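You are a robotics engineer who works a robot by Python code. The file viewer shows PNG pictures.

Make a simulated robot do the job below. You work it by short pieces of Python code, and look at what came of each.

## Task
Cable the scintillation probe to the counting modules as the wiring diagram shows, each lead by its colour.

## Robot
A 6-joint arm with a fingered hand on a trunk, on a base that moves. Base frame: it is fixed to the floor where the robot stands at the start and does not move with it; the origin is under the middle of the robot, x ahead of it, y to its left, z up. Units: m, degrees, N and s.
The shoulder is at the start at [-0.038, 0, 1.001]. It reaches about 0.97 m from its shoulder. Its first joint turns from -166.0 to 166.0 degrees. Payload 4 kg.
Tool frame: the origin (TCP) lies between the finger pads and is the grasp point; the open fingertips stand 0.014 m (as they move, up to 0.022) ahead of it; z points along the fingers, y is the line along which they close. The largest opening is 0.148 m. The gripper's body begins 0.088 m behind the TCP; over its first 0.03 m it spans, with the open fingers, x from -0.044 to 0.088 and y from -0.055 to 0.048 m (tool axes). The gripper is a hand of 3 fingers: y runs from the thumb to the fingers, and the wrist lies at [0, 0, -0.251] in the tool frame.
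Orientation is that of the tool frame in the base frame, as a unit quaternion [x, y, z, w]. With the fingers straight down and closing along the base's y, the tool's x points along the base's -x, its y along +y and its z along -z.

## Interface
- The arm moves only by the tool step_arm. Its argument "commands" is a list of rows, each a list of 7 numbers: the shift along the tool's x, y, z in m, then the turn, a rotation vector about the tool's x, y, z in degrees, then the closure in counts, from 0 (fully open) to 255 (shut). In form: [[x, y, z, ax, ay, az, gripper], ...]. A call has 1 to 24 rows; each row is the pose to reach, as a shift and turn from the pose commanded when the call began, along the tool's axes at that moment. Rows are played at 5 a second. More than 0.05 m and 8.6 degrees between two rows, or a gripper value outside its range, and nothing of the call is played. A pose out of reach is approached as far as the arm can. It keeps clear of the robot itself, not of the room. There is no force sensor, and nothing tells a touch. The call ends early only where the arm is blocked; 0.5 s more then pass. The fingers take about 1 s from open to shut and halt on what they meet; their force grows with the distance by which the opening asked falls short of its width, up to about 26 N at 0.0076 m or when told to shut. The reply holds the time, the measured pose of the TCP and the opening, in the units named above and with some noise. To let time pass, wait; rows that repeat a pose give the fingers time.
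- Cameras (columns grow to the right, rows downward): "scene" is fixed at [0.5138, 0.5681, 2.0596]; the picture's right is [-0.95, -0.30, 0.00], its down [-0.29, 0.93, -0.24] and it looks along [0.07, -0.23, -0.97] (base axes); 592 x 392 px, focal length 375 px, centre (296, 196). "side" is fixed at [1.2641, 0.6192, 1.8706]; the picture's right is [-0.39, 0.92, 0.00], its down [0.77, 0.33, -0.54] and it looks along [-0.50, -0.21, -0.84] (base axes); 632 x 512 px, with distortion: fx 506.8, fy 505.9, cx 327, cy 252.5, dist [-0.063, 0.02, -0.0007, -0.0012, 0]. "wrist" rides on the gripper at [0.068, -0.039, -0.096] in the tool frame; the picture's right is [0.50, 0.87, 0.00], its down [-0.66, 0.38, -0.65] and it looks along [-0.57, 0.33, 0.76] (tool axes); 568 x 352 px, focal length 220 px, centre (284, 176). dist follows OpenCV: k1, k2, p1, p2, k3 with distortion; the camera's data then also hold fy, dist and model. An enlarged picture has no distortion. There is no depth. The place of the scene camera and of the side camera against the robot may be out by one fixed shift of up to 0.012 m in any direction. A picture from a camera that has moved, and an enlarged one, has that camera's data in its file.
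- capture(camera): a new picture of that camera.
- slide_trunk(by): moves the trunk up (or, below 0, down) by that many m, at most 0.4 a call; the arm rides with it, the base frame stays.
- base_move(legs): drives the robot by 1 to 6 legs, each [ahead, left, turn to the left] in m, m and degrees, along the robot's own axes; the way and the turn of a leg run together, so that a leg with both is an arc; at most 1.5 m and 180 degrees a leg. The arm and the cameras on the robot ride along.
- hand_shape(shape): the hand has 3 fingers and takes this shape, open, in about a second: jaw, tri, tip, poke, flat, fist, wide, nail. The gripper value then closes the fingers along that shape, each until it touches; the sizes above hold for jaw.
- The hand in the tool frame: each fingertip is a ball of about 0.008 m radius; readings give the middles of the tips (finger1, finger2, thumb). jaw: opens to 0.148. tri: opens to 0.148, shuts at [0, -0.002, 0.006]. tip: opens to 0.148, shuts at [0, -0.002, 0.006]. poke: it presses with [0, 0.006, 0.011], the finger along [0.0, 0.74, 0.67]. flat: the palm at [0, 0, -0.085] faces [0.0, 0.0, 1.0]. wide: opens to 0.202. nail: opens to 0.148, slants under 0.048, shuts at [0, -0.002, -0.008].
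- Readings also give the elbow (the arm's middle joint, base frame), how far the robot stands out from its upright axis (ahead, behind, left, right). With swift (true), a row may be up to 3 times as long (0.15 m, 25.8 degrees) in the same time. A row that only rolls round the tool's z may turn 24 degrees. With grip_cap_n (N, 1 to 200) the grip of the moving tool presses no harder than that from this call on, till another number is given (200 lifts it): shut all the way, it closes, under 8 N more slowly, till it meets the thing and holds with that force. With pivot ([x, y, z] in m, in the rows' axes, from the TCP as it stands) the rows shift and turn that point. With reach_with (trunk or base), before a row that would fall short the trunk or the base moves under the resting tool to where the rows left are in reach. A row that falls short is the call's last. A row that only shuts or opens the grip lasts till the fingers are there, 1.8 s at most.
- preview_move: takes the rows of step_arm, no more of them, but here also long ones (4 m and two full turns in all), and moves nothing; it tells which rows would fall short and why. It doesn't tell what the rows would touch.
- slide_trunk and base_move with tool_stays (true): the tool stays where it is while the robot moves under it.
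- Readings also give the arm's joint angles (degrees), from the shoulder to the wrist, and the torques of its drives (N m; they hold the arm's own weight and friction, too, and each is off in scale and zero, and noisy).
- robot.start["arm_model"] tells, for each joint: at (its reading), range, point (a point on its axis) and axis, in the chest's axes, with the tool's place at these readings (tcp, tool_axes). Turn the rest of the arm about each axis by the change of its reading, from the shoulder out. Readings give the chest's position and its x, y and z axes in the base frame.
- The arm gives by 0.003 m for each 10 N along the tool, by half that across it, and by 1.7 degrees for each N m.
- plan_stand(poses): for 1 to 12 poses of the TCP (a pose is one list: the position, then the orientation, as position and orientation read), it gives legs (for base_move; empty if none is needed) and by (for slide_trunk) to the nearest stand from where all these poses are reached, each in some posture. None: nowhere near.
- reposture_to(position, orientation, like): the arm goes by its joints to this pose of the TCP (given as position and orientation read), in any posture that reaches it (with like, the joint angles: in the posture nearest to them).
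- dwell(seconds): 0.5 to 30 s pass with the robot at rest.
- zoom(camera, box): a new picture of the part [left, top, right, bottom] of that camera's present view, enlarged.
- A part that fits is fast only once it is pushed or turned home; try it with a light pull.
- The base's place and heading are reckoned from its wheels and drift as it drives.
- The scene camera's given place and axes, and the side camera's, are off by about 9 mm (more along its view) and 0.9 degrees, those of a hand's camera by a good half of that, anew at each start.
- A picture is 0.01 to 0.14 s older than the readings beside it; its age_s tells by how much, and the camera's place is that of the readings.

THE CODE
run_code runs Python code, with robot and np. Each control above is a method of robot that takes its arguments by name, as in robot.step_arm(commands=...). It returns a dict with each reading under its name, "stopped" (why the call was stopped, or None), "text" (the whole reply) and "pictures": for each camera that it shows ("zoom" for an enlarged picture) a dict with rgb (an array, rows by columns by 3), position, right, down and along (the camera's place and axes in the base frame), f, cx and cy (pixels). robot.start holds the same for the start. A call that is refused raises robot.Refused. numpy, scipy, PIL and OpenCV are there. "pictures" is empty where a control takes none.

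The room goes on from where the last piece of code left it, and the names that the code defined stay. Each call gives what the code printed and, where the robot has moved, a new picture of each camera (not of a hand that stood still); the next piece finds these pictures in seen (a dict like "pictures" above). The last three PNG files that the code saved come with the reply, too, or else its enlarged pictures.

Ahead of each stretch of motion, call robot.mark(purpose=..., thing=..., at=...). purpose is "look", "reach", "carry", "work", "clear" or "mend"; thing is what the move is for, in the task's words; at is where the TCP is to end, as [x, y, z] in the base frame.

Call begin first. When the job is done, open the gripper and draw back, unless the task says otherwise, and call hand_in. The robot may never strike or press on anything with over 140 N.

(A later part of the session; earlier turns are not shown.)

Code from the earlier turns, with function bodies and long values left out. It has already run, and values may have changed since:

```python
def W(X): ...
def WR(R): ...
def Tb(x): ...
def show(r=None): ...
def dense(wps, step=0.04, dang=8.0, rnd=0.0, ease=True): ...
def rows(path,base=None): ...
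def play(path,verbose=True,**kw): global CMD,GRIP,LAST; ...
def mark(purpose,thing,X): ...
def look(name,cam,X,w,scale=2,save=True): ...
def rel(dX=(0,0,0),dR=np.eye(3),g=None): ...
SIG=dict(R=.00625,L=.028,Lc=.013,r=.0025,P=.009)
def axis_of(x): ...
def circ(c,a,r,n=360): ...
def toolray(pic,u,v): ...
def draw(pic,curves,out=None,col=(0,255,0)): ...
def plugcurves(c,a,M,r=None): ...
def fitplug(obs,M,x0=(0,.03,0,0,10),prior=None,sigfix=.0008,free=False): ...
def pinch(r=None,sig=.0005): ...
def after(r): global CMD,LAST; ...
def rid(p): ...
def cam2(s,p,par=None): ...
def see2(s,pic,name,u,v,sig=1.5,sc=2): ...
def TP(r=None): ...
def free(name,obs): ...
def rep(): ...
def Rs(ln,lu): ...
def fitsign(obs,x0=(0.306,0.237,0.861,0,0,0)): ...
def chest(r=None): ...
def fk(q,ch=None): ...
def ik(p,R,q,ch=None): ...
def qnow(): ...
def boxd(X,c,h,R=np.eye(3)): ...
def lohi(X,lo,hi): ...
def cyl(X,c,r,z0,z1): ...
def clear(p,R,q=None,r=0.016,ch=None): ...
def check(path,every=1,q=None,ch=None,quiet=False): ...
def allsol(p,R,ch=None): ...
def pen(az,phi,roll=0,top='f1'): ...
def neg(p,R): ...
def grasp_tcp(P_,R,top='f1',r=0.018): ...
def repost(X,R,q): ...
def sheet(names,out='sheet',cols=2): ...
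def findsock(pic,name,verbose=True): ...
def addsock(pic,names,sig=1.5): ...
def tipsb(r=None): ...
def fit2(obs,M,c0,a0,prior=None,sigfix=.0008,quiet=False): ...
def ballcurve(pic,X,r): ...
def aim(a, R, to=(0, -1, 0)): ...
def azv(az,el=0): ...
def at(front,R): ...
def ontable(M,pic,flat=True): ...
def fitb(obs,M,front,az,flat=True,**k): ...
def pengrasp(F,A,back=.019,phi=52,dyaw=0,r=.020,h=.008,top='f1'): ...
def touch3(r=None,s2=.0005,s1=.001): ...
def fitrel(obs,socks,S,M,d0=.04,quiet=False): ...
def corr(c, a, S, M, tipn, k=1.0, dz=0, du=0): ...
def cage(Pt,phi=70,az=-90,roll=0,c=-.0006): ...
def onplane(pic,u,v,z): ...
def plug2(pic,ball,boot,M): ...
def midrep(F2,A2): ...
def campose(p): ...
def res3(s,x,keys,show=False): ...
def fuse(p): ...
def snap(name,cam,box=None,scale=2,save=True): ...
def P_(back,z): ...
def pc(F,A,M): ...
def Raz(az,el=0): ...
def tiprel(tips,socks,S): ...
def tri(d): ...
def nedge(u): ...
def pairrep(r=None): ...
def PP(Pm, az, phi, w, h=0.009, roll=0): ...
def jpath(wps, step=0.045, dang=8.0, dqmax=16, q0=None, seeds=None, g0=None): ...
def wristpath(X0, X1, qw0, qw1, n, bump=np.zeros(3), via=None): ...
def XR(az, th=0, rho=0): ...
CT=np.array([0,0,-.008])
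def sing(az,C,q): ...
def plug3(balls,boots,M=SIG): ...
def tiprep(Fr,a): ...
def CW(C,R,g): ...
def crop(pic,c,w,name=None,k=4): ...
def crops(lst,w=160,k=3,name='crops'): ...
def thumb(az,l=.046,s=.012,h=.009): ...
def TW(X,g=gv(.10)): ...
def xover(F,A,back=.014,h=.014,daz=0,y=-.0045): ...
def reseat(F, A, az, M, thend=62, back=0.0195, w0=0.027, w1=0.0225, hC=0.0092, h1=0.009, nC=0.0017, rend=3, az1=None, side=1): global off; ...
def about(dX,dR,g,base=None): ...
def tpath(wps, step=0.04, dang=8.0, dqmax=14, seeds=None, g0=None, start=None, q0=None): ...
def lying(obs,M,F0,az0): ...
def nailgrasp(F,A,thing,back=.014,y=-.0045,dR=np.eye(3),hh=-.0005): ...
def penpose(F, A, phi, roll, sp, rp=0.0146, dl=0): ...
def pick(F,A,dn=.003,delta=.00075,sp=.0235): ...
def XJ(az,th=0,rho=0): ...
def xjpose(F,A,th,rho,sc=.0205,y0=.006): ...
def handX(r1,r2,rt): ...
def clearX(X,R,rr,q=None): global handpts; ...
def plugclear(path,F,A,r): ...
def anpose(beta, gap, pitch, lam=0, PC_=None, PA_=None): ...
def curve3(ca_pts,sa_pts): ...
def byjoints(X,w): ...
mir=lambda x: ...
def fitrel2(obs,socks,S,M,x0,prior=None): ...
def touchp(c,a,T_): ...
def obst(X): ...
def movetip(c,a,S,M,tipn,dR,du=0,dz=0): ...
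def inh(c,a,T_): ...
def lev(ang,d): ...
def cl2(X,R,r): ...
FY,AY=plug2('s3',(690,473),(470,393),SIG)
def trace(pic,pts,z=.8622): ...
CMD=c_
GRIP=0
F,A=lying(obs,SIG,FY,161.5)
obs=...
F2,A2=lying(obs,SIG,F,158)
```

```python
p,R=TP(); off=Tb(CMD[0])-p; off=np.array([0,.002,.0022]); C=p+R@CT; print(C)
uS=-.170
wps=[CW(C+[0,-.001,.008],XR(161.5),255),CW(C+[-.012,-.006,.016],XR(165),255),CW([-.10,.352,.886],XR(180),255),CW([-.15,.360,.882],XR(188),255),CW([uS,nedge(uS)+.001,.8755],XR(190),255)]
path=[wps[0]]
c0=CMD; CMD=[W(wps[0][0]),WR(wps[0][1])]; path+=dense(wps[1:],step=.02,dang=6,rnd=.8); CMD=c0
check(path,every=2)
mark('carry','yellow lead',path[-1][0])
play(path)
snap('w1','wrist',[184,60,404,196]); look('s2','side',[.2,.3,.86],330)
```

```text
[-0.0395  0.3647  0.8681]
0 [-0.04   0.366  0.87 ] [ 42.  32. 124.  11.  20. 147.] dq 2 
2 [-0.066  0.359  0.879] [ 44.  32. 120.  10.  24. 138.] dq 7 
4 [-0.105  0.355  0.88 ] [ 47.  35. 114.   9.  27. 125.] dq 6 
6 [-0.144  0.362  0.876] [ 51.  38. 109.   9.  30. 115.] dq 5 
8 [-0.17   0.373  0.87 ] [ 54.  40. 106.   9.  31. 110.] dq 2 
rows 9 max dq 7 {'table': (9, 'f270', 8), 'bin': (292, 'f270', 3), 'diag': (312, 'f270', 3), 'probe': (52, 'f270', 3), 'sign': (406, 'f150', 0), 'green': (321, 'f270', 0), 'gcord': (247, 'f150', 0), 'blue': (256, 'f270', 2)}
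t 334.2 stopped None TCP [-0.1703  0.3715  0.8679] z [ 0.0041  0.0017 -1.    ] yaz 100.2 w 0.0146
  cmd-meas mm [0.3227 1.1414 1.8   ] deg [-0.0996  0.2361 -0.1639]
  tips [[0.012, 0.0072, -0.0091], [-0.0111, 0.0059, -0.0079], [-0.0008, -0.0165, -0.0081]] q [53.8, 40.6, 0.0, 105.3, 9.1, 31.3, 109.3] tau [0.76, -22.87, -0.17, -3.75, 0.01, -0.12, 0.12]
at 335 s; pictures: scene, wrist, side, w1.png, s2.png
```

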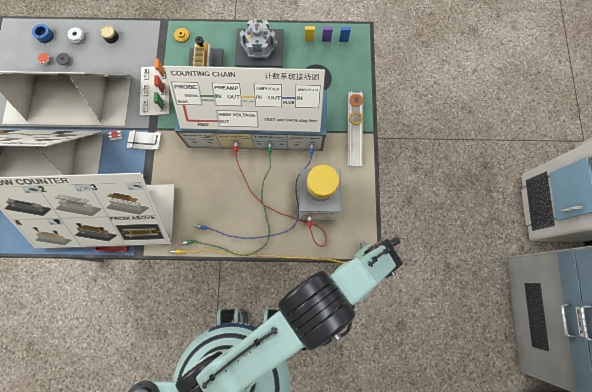

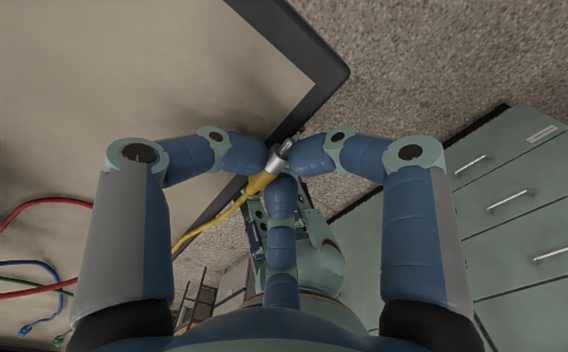

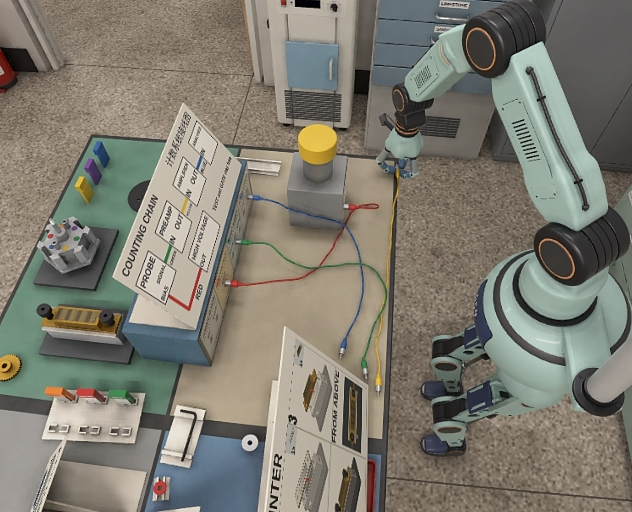

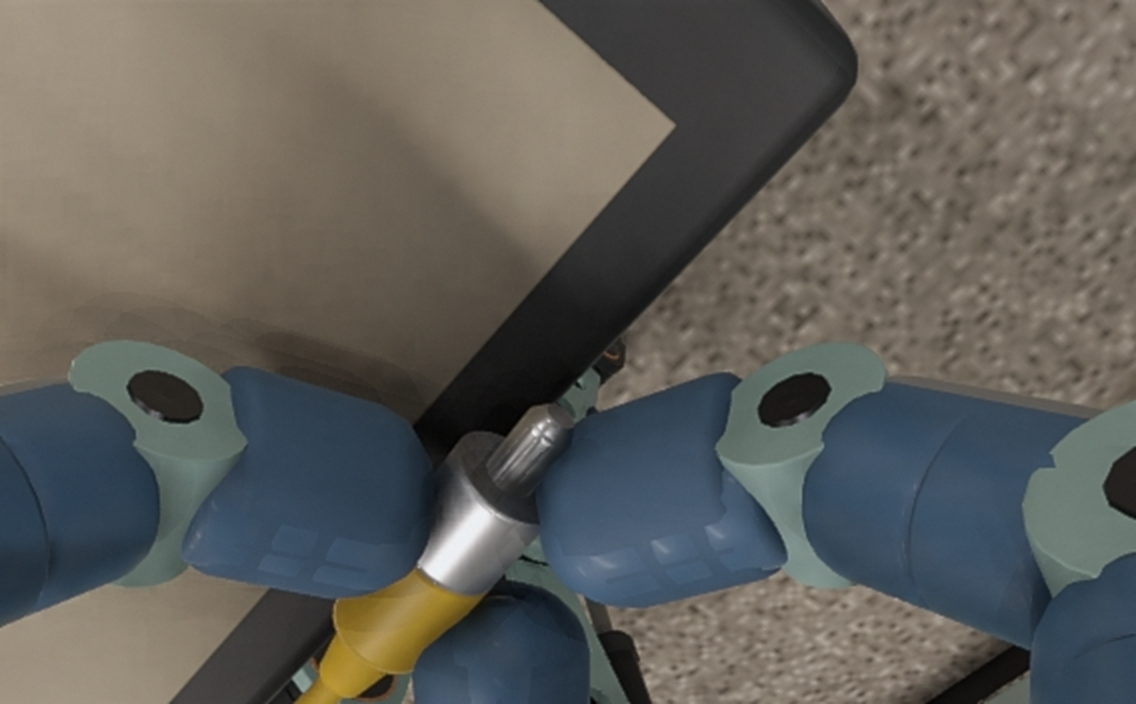

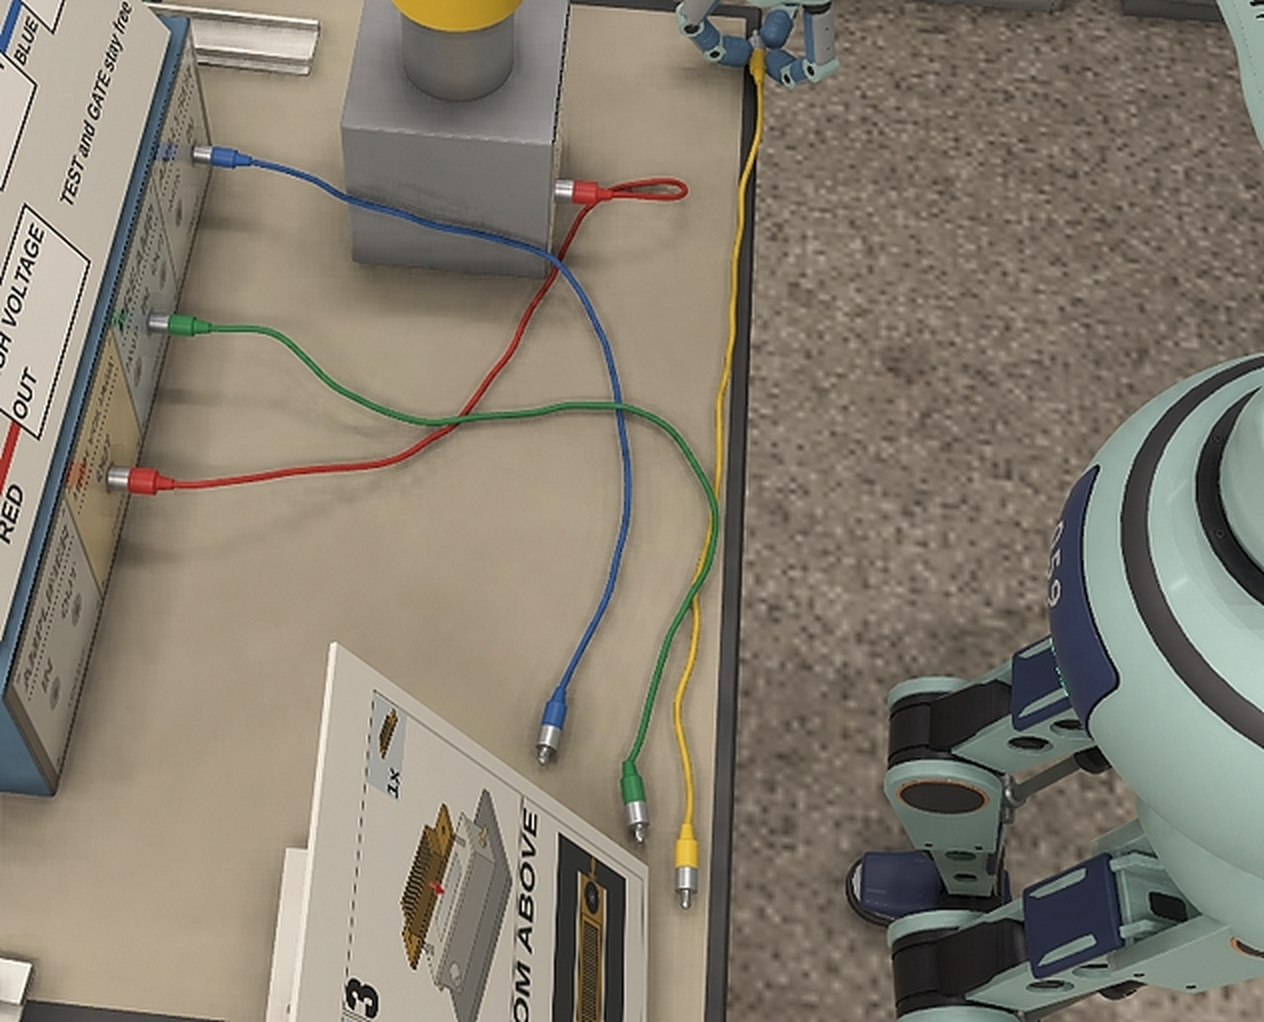

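```python
obs=[('w1','body',460,444),('w1','body',437,473),('w1','body',337,600),('w1','body',535,540),('w1','body',482,596),('w1','body',417,665),('w1','ball',549,426),('w1','col',443,589),('w1','rear',370,667)]
p,R=TP()
c,a=fit2(obs,SIG,[.012,-.004,-.006],[1,.1,0],touch3(s2=.001,s1=None))
F,A=p+R@c,R@a
print('edge',nedge(F[0]),'mid',F-A*.014)
for uv in ((850,88),(640,315),(565,400)): e_=onplane('w1',*uv,.86); print(e_,nedge(e_[0]))
look('s4','side',[-.11,.37,.87],90); snap('w2','wrist',[130,130,330,290])
```

```text
tool: front [ 9.7 -4.1 -3.5] axis [ 0.995  0.101 -0.006] | bench front [-0.1787  0.3658  0.8717] tip [-0.1875  0.3652  0.8717] az -175.6 el 0.1
 res [-0.7 -0.7 -1.1  0.4 -0.6 -1.7 -1.7  0.9 -1.2  3.1 -0.2  0.5]
   f1 along 3.5 dist 12.3 height 5.6
   f2 along -19.6 dist 12.9 height 4.5
   th along -11.7 dist 12.2 height 4.7
edge 0.36955991425336193 mid [-0.1648  0.3669  0.8717]
[-0.2248  0.3678  0.86  ] 0.3692740150636703
[-0.1963  0.3685  0.86  ] 0.3694511809317455
[-0.1836  0.3692  0.86  ] 0.36952965158058304
at 335 s; pictures: s4.png, w2.png
```

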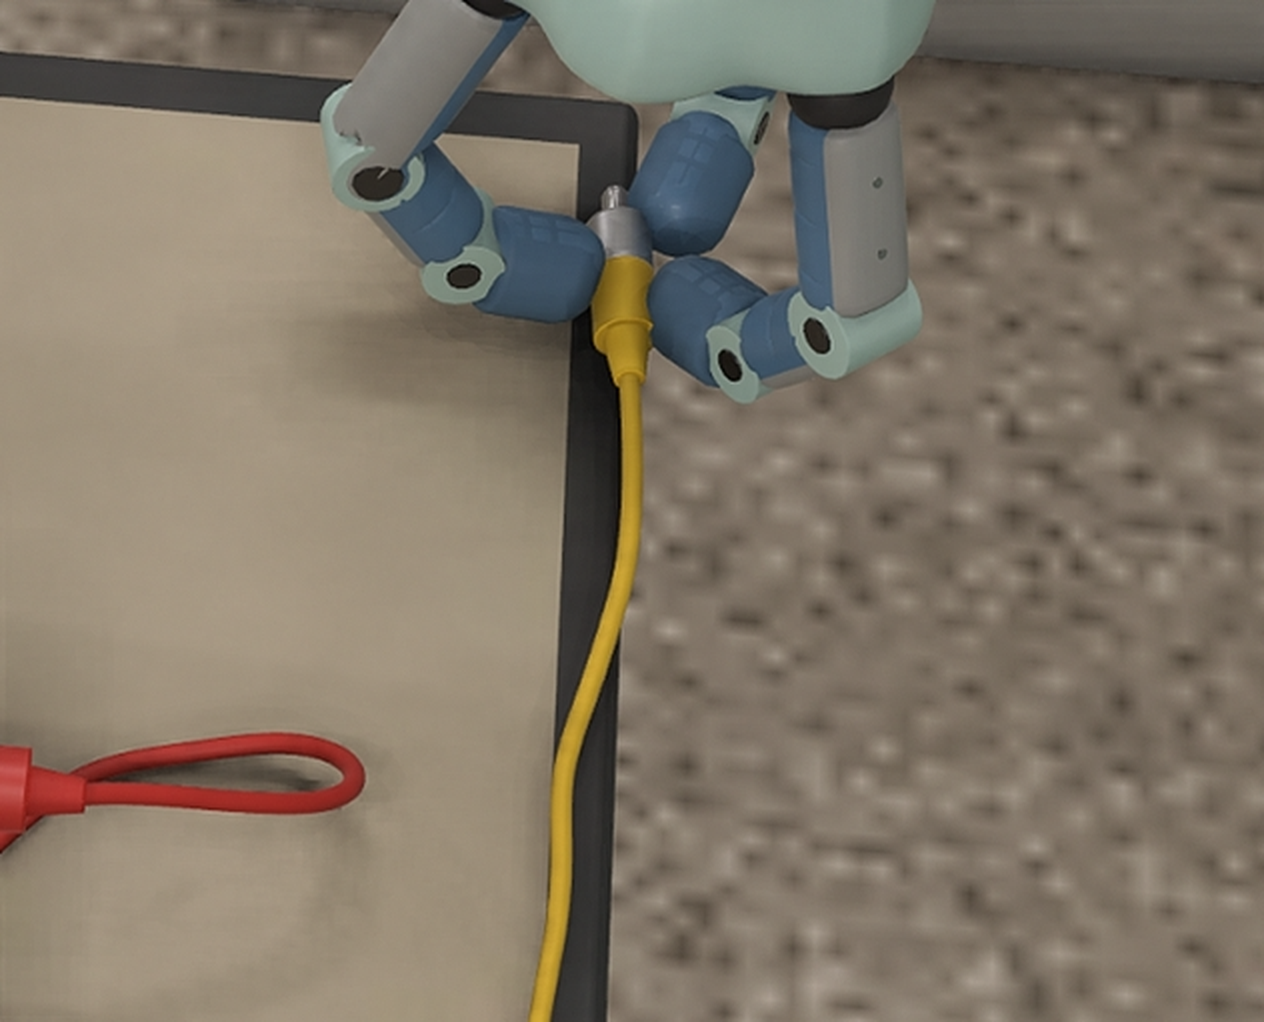

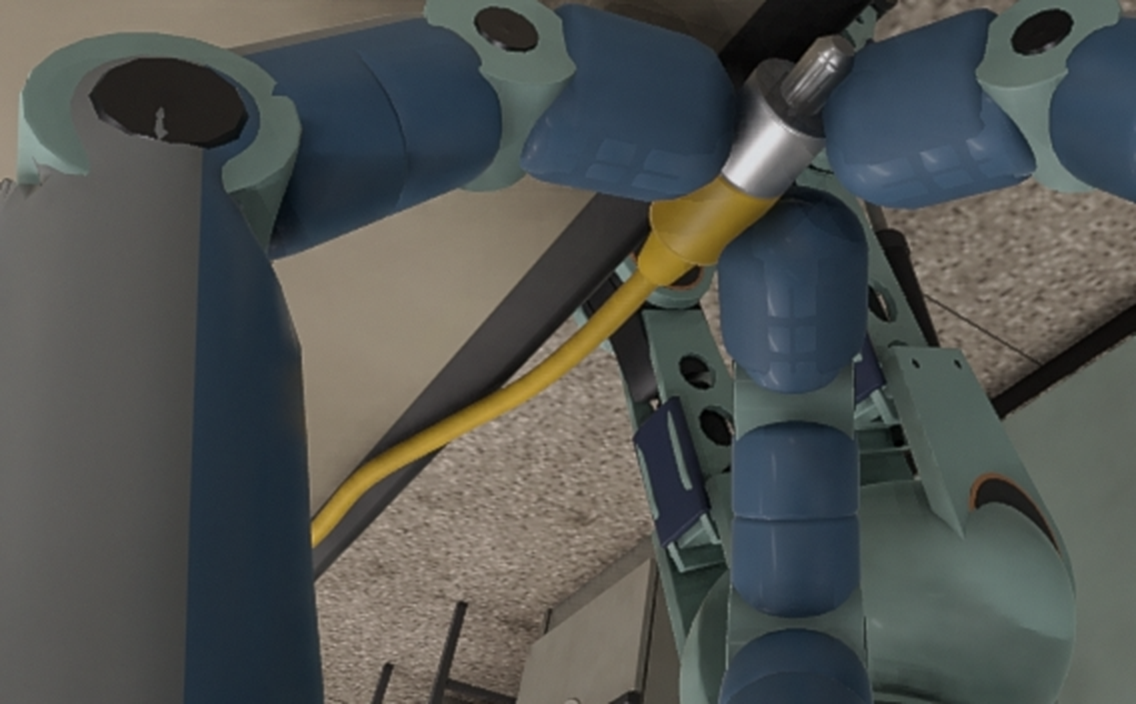

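```python
path,C1=reseat(F,A,190,SIG,w0=.024,w1=.0205,nC=.0011,az1=185)
check(path,every=3)
pv=robot.preview_move(commands=rows(path)); print(pv['text'][:200])
```

```text
sing 18.244854367553277 5.670953358946026 C0 [-0.1699  0.3707  0.8692] C1 [-0.1593  0.3708  0.869 ] dn -0.9
0 [-0.17   0.372  0.865] [ 54.  41. 106.   9.  30. 109.] dq 1 
3 [-0.17   0.372  0.863] [ 54.  41. 106.   9.  30. 109.] dq 0 
6 [-0.172  0.371  0.863] [ 53.  37. 116.  10.  11. 109.] dq 7 
9 [-0.173  0.37   0.863] [ 50.  36. 126.  13. -11. 110.] dq 7 
12 [-0.171  0.37   0.864] [ 45.  39. 132.  26. -32. 105.] dq 7 
15 [-0.168  0.371  0.865] [ 37.  44. 134.  39. -51. 104.] dq 6 
18 [-0.166  0.371  0.867] [ 32.  51. 132.  49. -65. 102.] dq 3 
rows 19 max dq 8 {'table': (2, 'f270', 1), 'bin': (316, 'f270', 17), 'diag': (335, 'cam', 18), 'probe': (79, 'f270', 17), 'sign': (335, 'wrist', 18), 'green': (316, 'wrist', 18), 'gcord': (222, 'wrist', 18), 'blue': (287, 'f270', 18)}
every row is in reach
fingertips at the last pose, as now bent (base frame): [[0.349, 0.458, 0.879], [0.359, 0.46, 0.858], [0.363, 0.437, 0.869]]
at 335 s; pictures: scene, wrist, side
```

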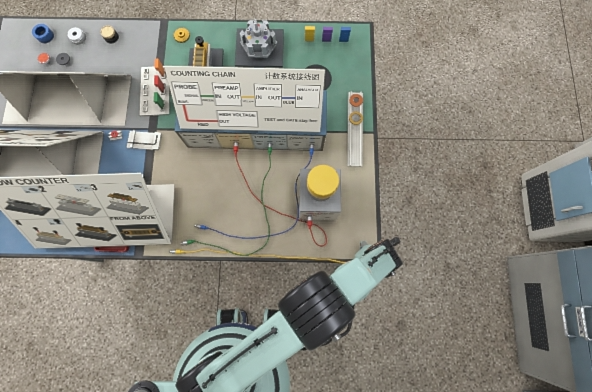

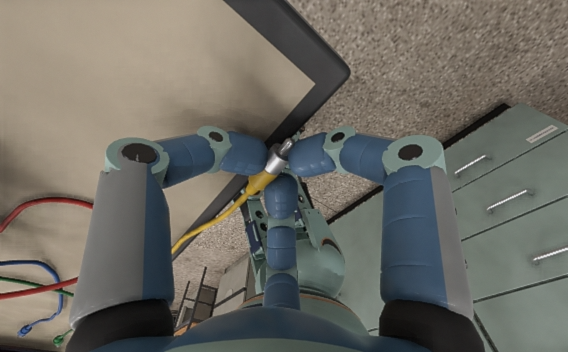

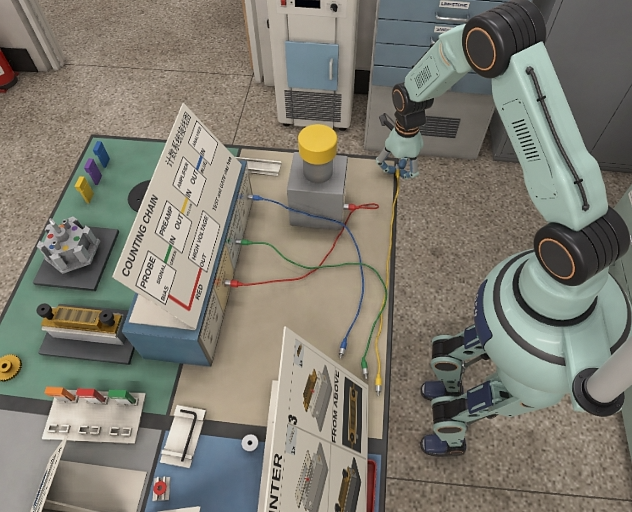

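```python
mark('reach','yellow lead',path[-1][0])
play(path)
snap('w1','wrist',[204,86,384,198]); look('s3','scene',F-A*.014,60); look('s4','side',F-A*.014,60)
```

```text
t 339.6 stopped None TCP [-0.1668  0.3687  0.8657] z [-0.8734 -0.1032 -0.476 ] yaz 95.1 w 0.0215
  cmd-meas mm [0.3964 2.3041 0.9719] deg [ 0.0038  0.4713 -0.1148]
  tips [[0.0165, 0.0088, -0.0082], [-0.0163, 0.0096, -0.0078], [0.0, -0.0196, -0.0081]] q [31.8, 51.1, 0.0, 131.5, 48.3, -64.0, 102.1] tau [-0.04, -20.23, -0.39, -1.38, 0.37, -0.6, 0.04]
at 340 s; pictures: scene, wrist, side, w1.png, s3.png, s4.png
```

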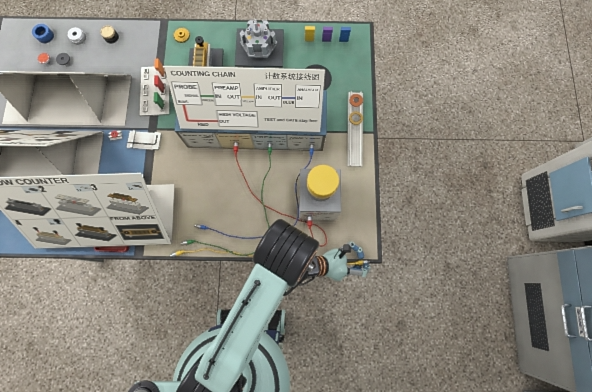

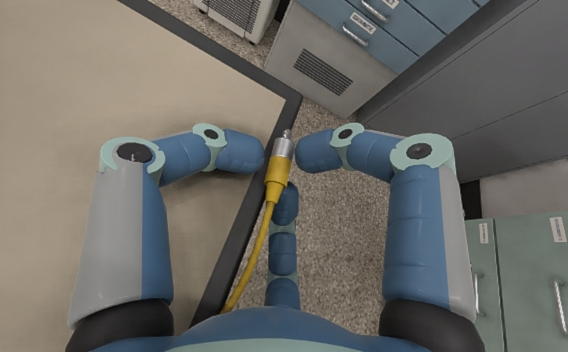

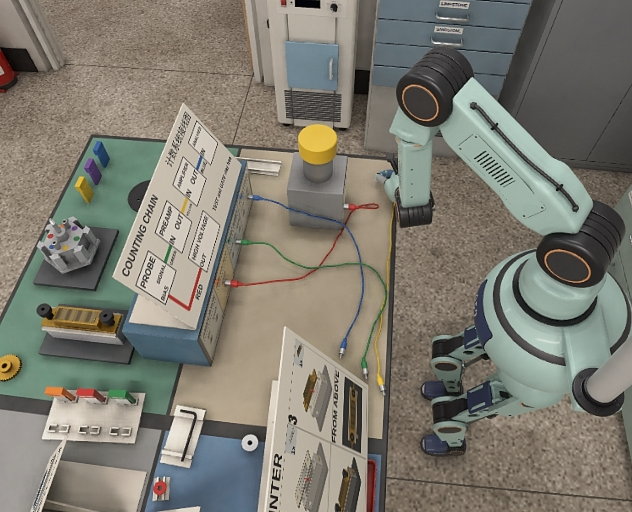

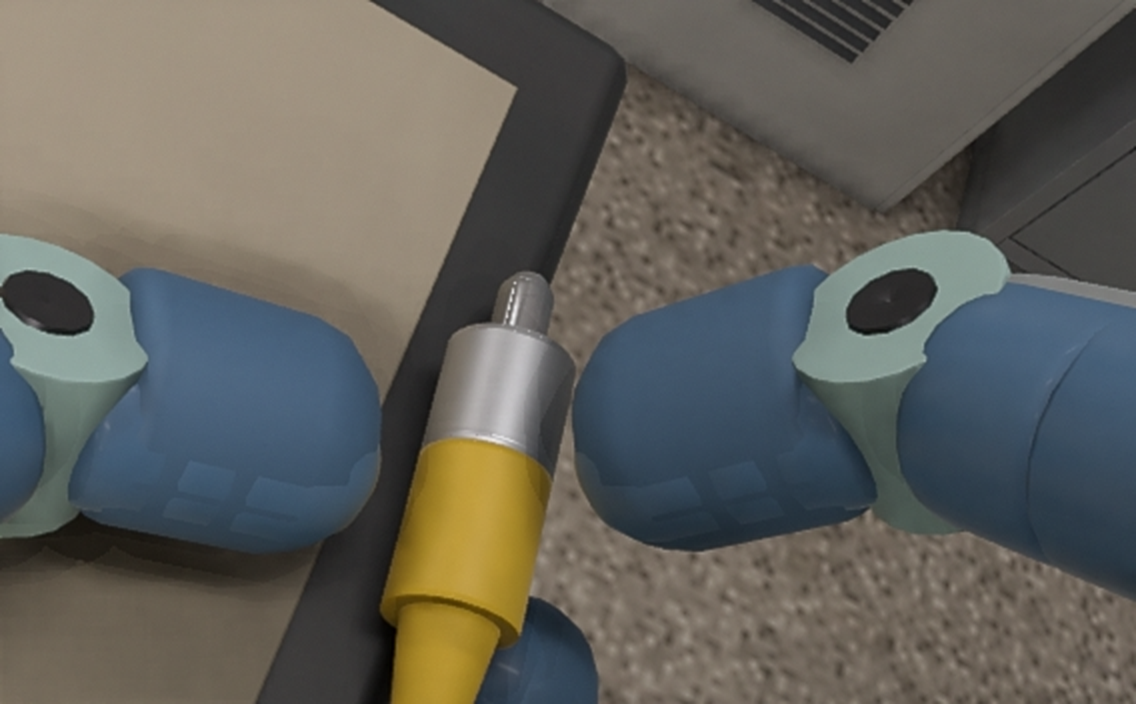

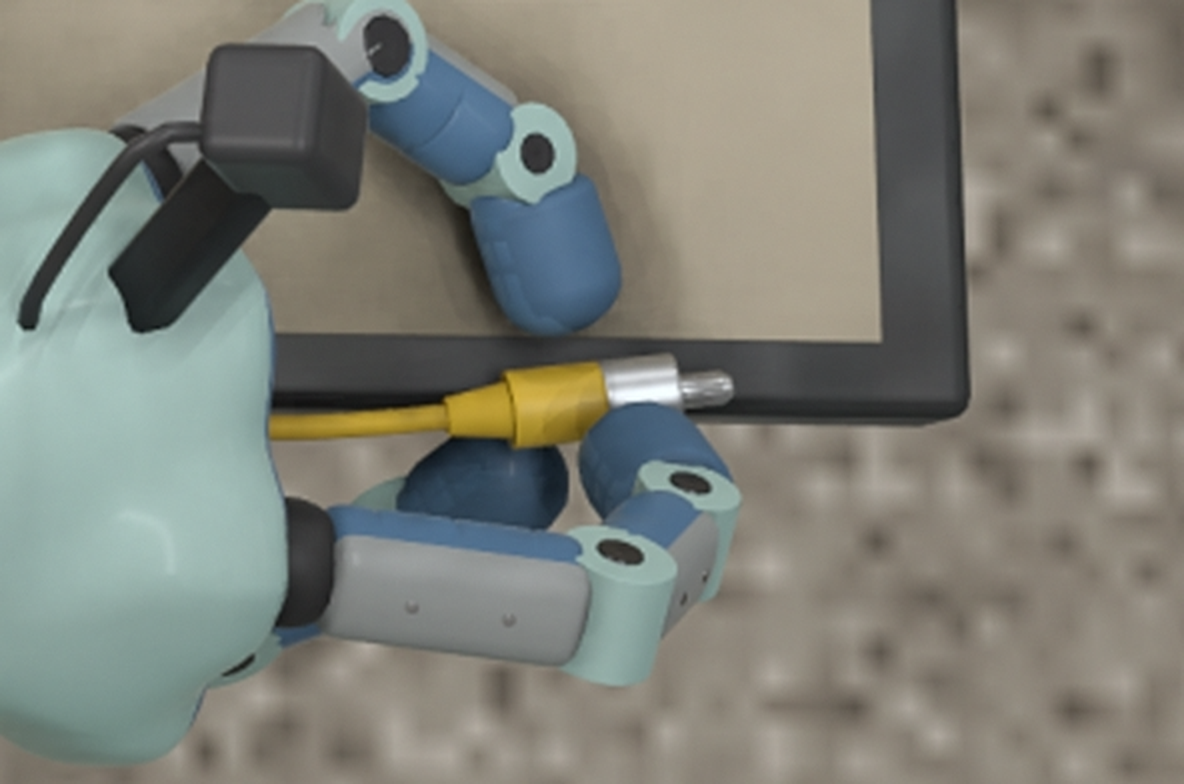

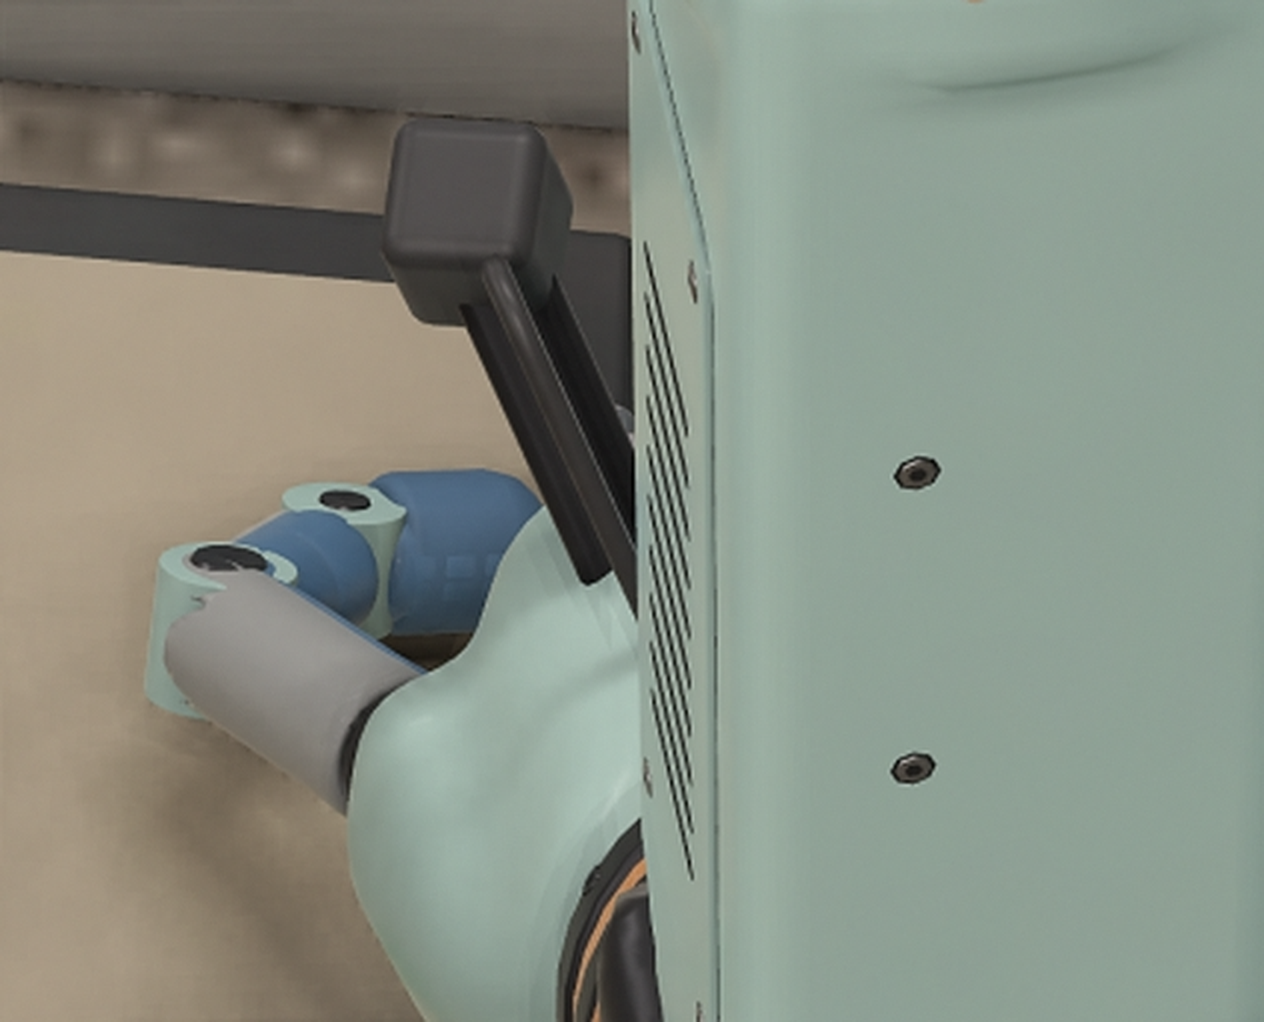

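```python
obs=[('w1','body',448,342),('w1','body',421,455),('w1','body',383,603),('w1','body',575,372),('w1','body',553,480),('w1','body',521,632),('w1','ball',526,298),('w1','col',488,441),('w1','rear',452,598),('w1','front',510,326),
     ('s3','body',510,372),('s3','body',672,354),('s3','body',530,446),('s3','body',575,441),('s3','ball',717,387),('s3','rear',513,408),('s3','col',607,390)]
p,R=TP(); c,a=fit2(obs,SIG,R.T@(F-[0,0,.005]-p),R.T@A)
F3,A3=p+R@c,R@a; tiprep(F3,A3); print('C',p+R@CT, 'edge',nedge(F3[0]))
```

```text
tool: front [ 6.4 -1.1 12.1] axis [ 0.51  -0.052  0.859] | bench front [-0.1803  0.3674  0.8642] tip [-0.189   0.3662  0.8646] az -172.1 el 2.4
 res [ 0.2 -0.5 -0.3 -0.6 -0.   0.3 -1.   0.4 -0.6 -0.5  0.6 -1.6 -0.5 -1.2 -1.5 -1.3 -0.  -0.3  0.  -0.1 -0.   0.2  1.4  0.2]
   f1 along -12.8 dist 21.1 height 18.5
   f2 along -29.2 dist 13.1 height -9.9
   th along -19.6 dist 20.1 height 5.8
   f1 along -12.8 dist 21.1 angle 119
   f2 along -29.2 dist 13.1 angle -131
   th along -19.6 dist 20.1 angle 17
C [-0.1598  0.3706  0.8681] edge 0.3695503105516547
at 340 s; pictures: none, as the robot has not moved
```

```python
d=A3*.0022
w1_=about(d,np.eye(3),GRIP); w2_=about(d,np.eye(3),255)
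mark('reach','yellow lead',w2_[0])
play([w1_,w2_,w2_,w2_],grip_cap_n=10,verbose=False); pairrep()
mark('carry','yellow lead',w2_[0]+[0,0,.02])
play([rel([0,-.001,.008]),rel([-.004,-.004,.02])]); pairrep()
snap('w1','wrist',[204,86,384,198]); look('s3','scene',F3-A3*.014+[0,0,.02],60); look('s2','side',[.2,.3,.86],330)
```

```text
h [18.4 -0.4 10.3] pair dist 23.9 r [12.5 13.2 13.5] z [ -8.7  -8.1 -10.2] w 0.0108
t 342.0 stopped None TCP [-0.1733  0.3646  0.885 ] z [-0.8721 -0.1033 -0.4784] yaz 95.1 w 0.0102
  cmd-meas mm [0.7236 2.0418 1.7626] deg [ 0.0197  0.6275 -0.1112]
  tips [[0.008, 0.0051, -0.0097], [-0.0112, 0.0055, -0.0091], [-0.0005, -0.0142, -0.0083]] q [32.6, 47.4, 0.0, 132.1, 48.7, -61.9, 99.5] tau [0.4, -20.22, -0.3, -1.18, 0.33, -0.71, 0.04]
h [36.4 19.2 29.3] pair dist 22.4 r [ 9.5 12.5 14.2] z [-9.7 -9.1 -8.3] w 0.0102
at 342 s; pictures: scene, wrist, side, w1.png, s3.png, s2.png
```

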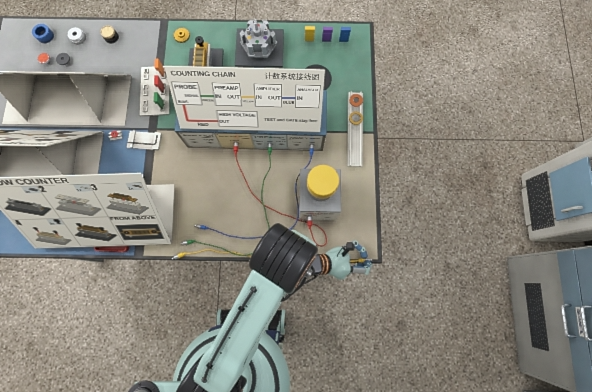

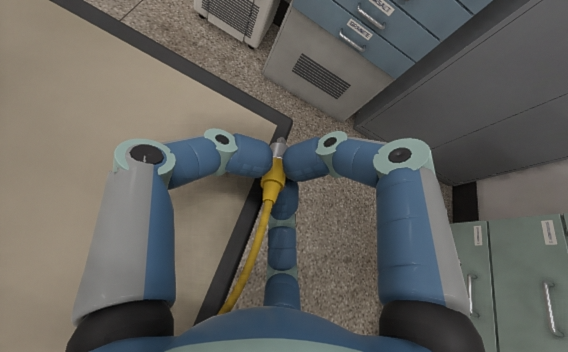

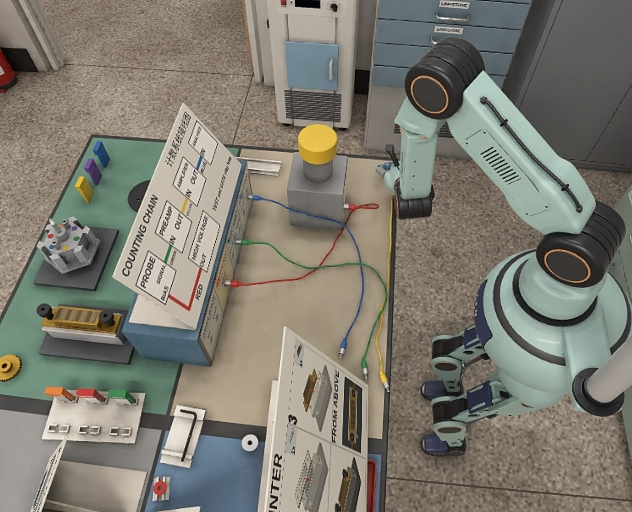

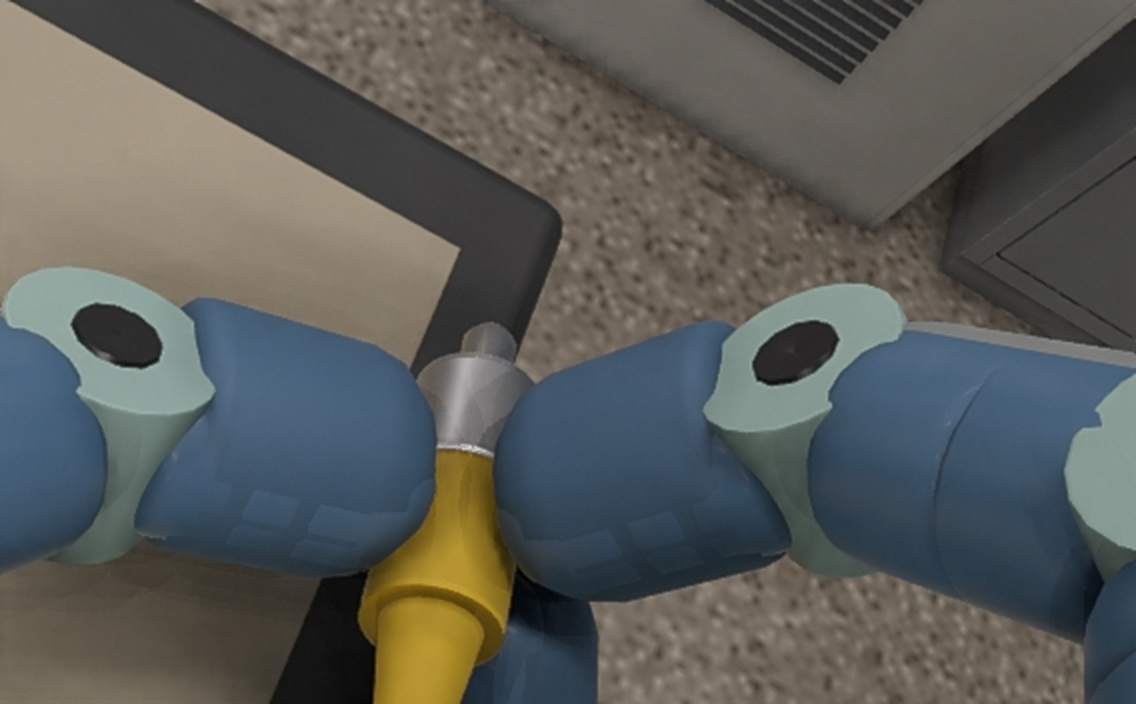

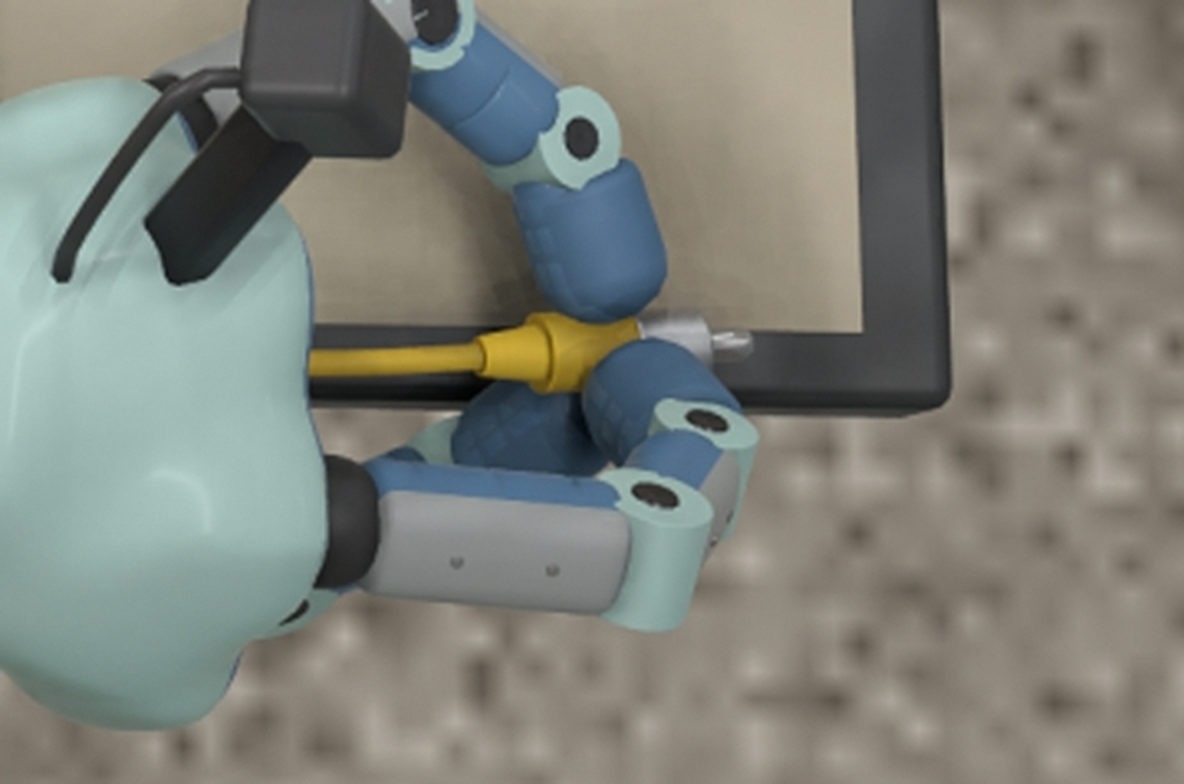

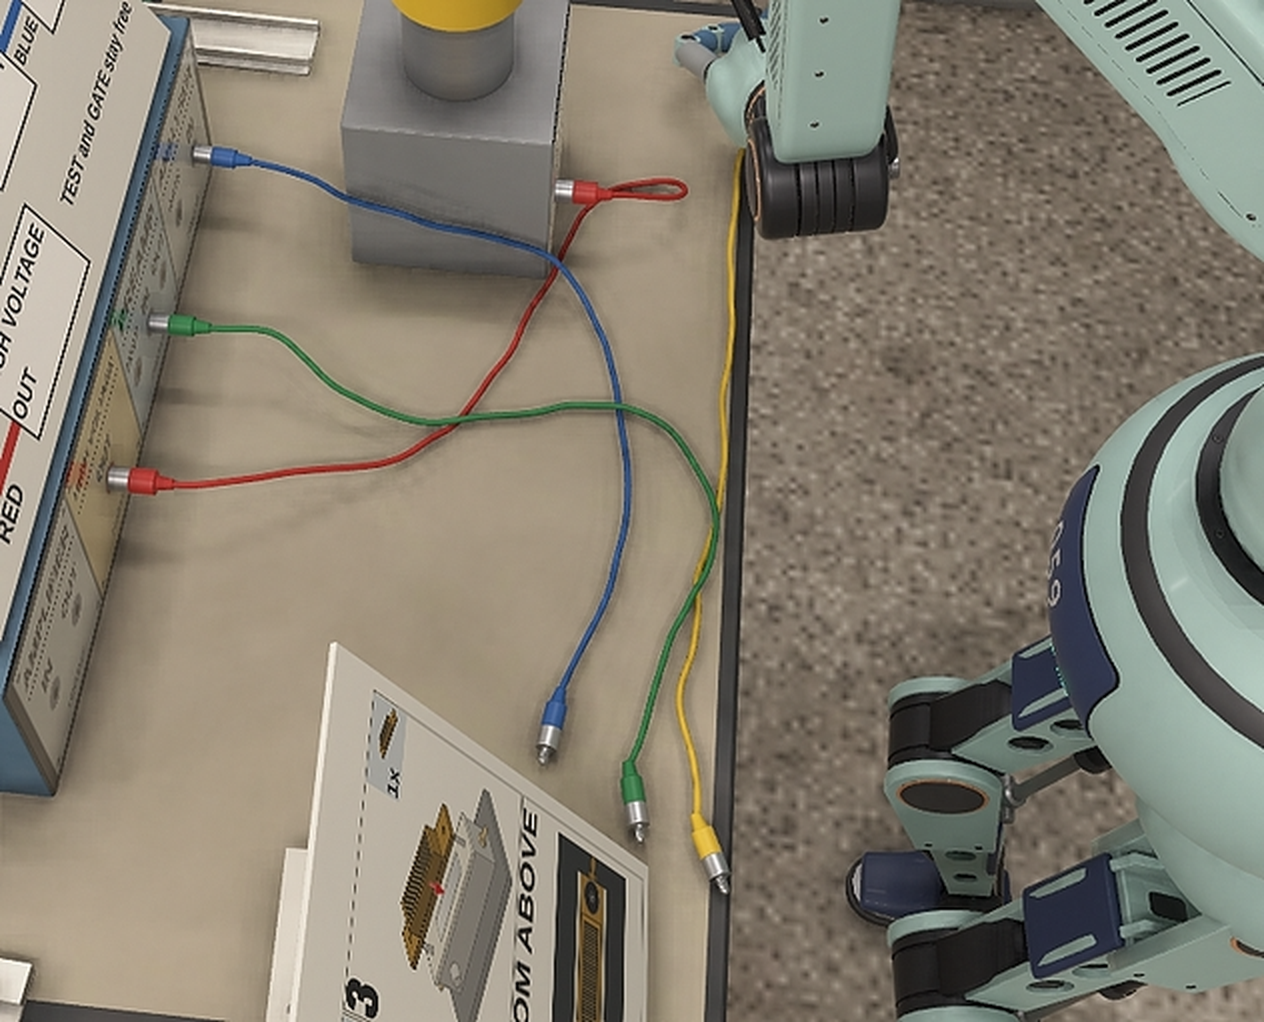

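```python
obs=[('w1','body',360,606),('w1','body',368,574),('w1','body',502,645),('w1','body',513,580),('w1','body',419,378),('w1','ball',489,349),('w1','col',466,449),('w1','rear',432,586),('w1','front',478,355),
     ('s3','body',540,314),('s3','body',690,313),('s3','body',560,392),('s3','ball',737,344),('s3','rear',551,352),('s3','col',641,330)]
PC,PA=fit2(obs,SIG,[0,0,.01],[.2,0,1],touch3())
print('off z',np.degrees(np.arccos(PA[2])))
FYf,AYf=plug2('s2',(724,886),(697,816),SIG)
Y=trace('s2',[(740,150),(731,250),(731,340),(723,400),(724,470),(715,530),(698,575),(696,640),(681,690),(684,730),(693,770),(697,816)])
for uv in ((733,700),(728,900)): print(onplane('s2',*uv,.86))
```

```text
tool: front [ 2.2 -2.2  9.8] axis [0.261 0.022 0.965] | bench front [-0.1823  0.3619  0.8827] tip [-0.1908  0.3613  0.8806] az -175.5 el -13.5
 res [-0.5 -0.4 -0.2 -0.5 -0.5 -0.3  1.2 -0.5 -0.3  0.8 -2.3 -0.3 -3.  -1.1 -0.6  0.9 -0.7 -1.   0.3 -0.4 -0.3 -0.5 -0.5  1.5]
   f1 along -17.1 dist 13.2 height 10.0
   f2 along -21.6 dist 11.5 height -8.2
   th along -18.4 dist 11.8 height 2.6
off z 15.174454529648202
front [0.4251 0.3672 0.8662] az 23.8 len 40.8
[[-0.088, 0.358], [-0.001, 0.356], [0.071, 0.359], [0.118, 0.355], [0.168, 0.358], [0.211, 0.355], [0.242, 0.346], [0.285, 0.347], [0.317, 0.34], [0.341, 0.343], [0.364, 0.349], [0.391, 0.353]] len 0.482
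[0.3188 0.3702 0.86  ]
[0.4349 0.3723 0.86  ]
at 342 s; pictures: none, as the robot has not moved
```

```python
look('s1','scene',[.12,.15,.88],170); look('s2','side',[.12,.15,.88],200)
```

```text
at 342 s; pictures: s1.png, s2.png
```

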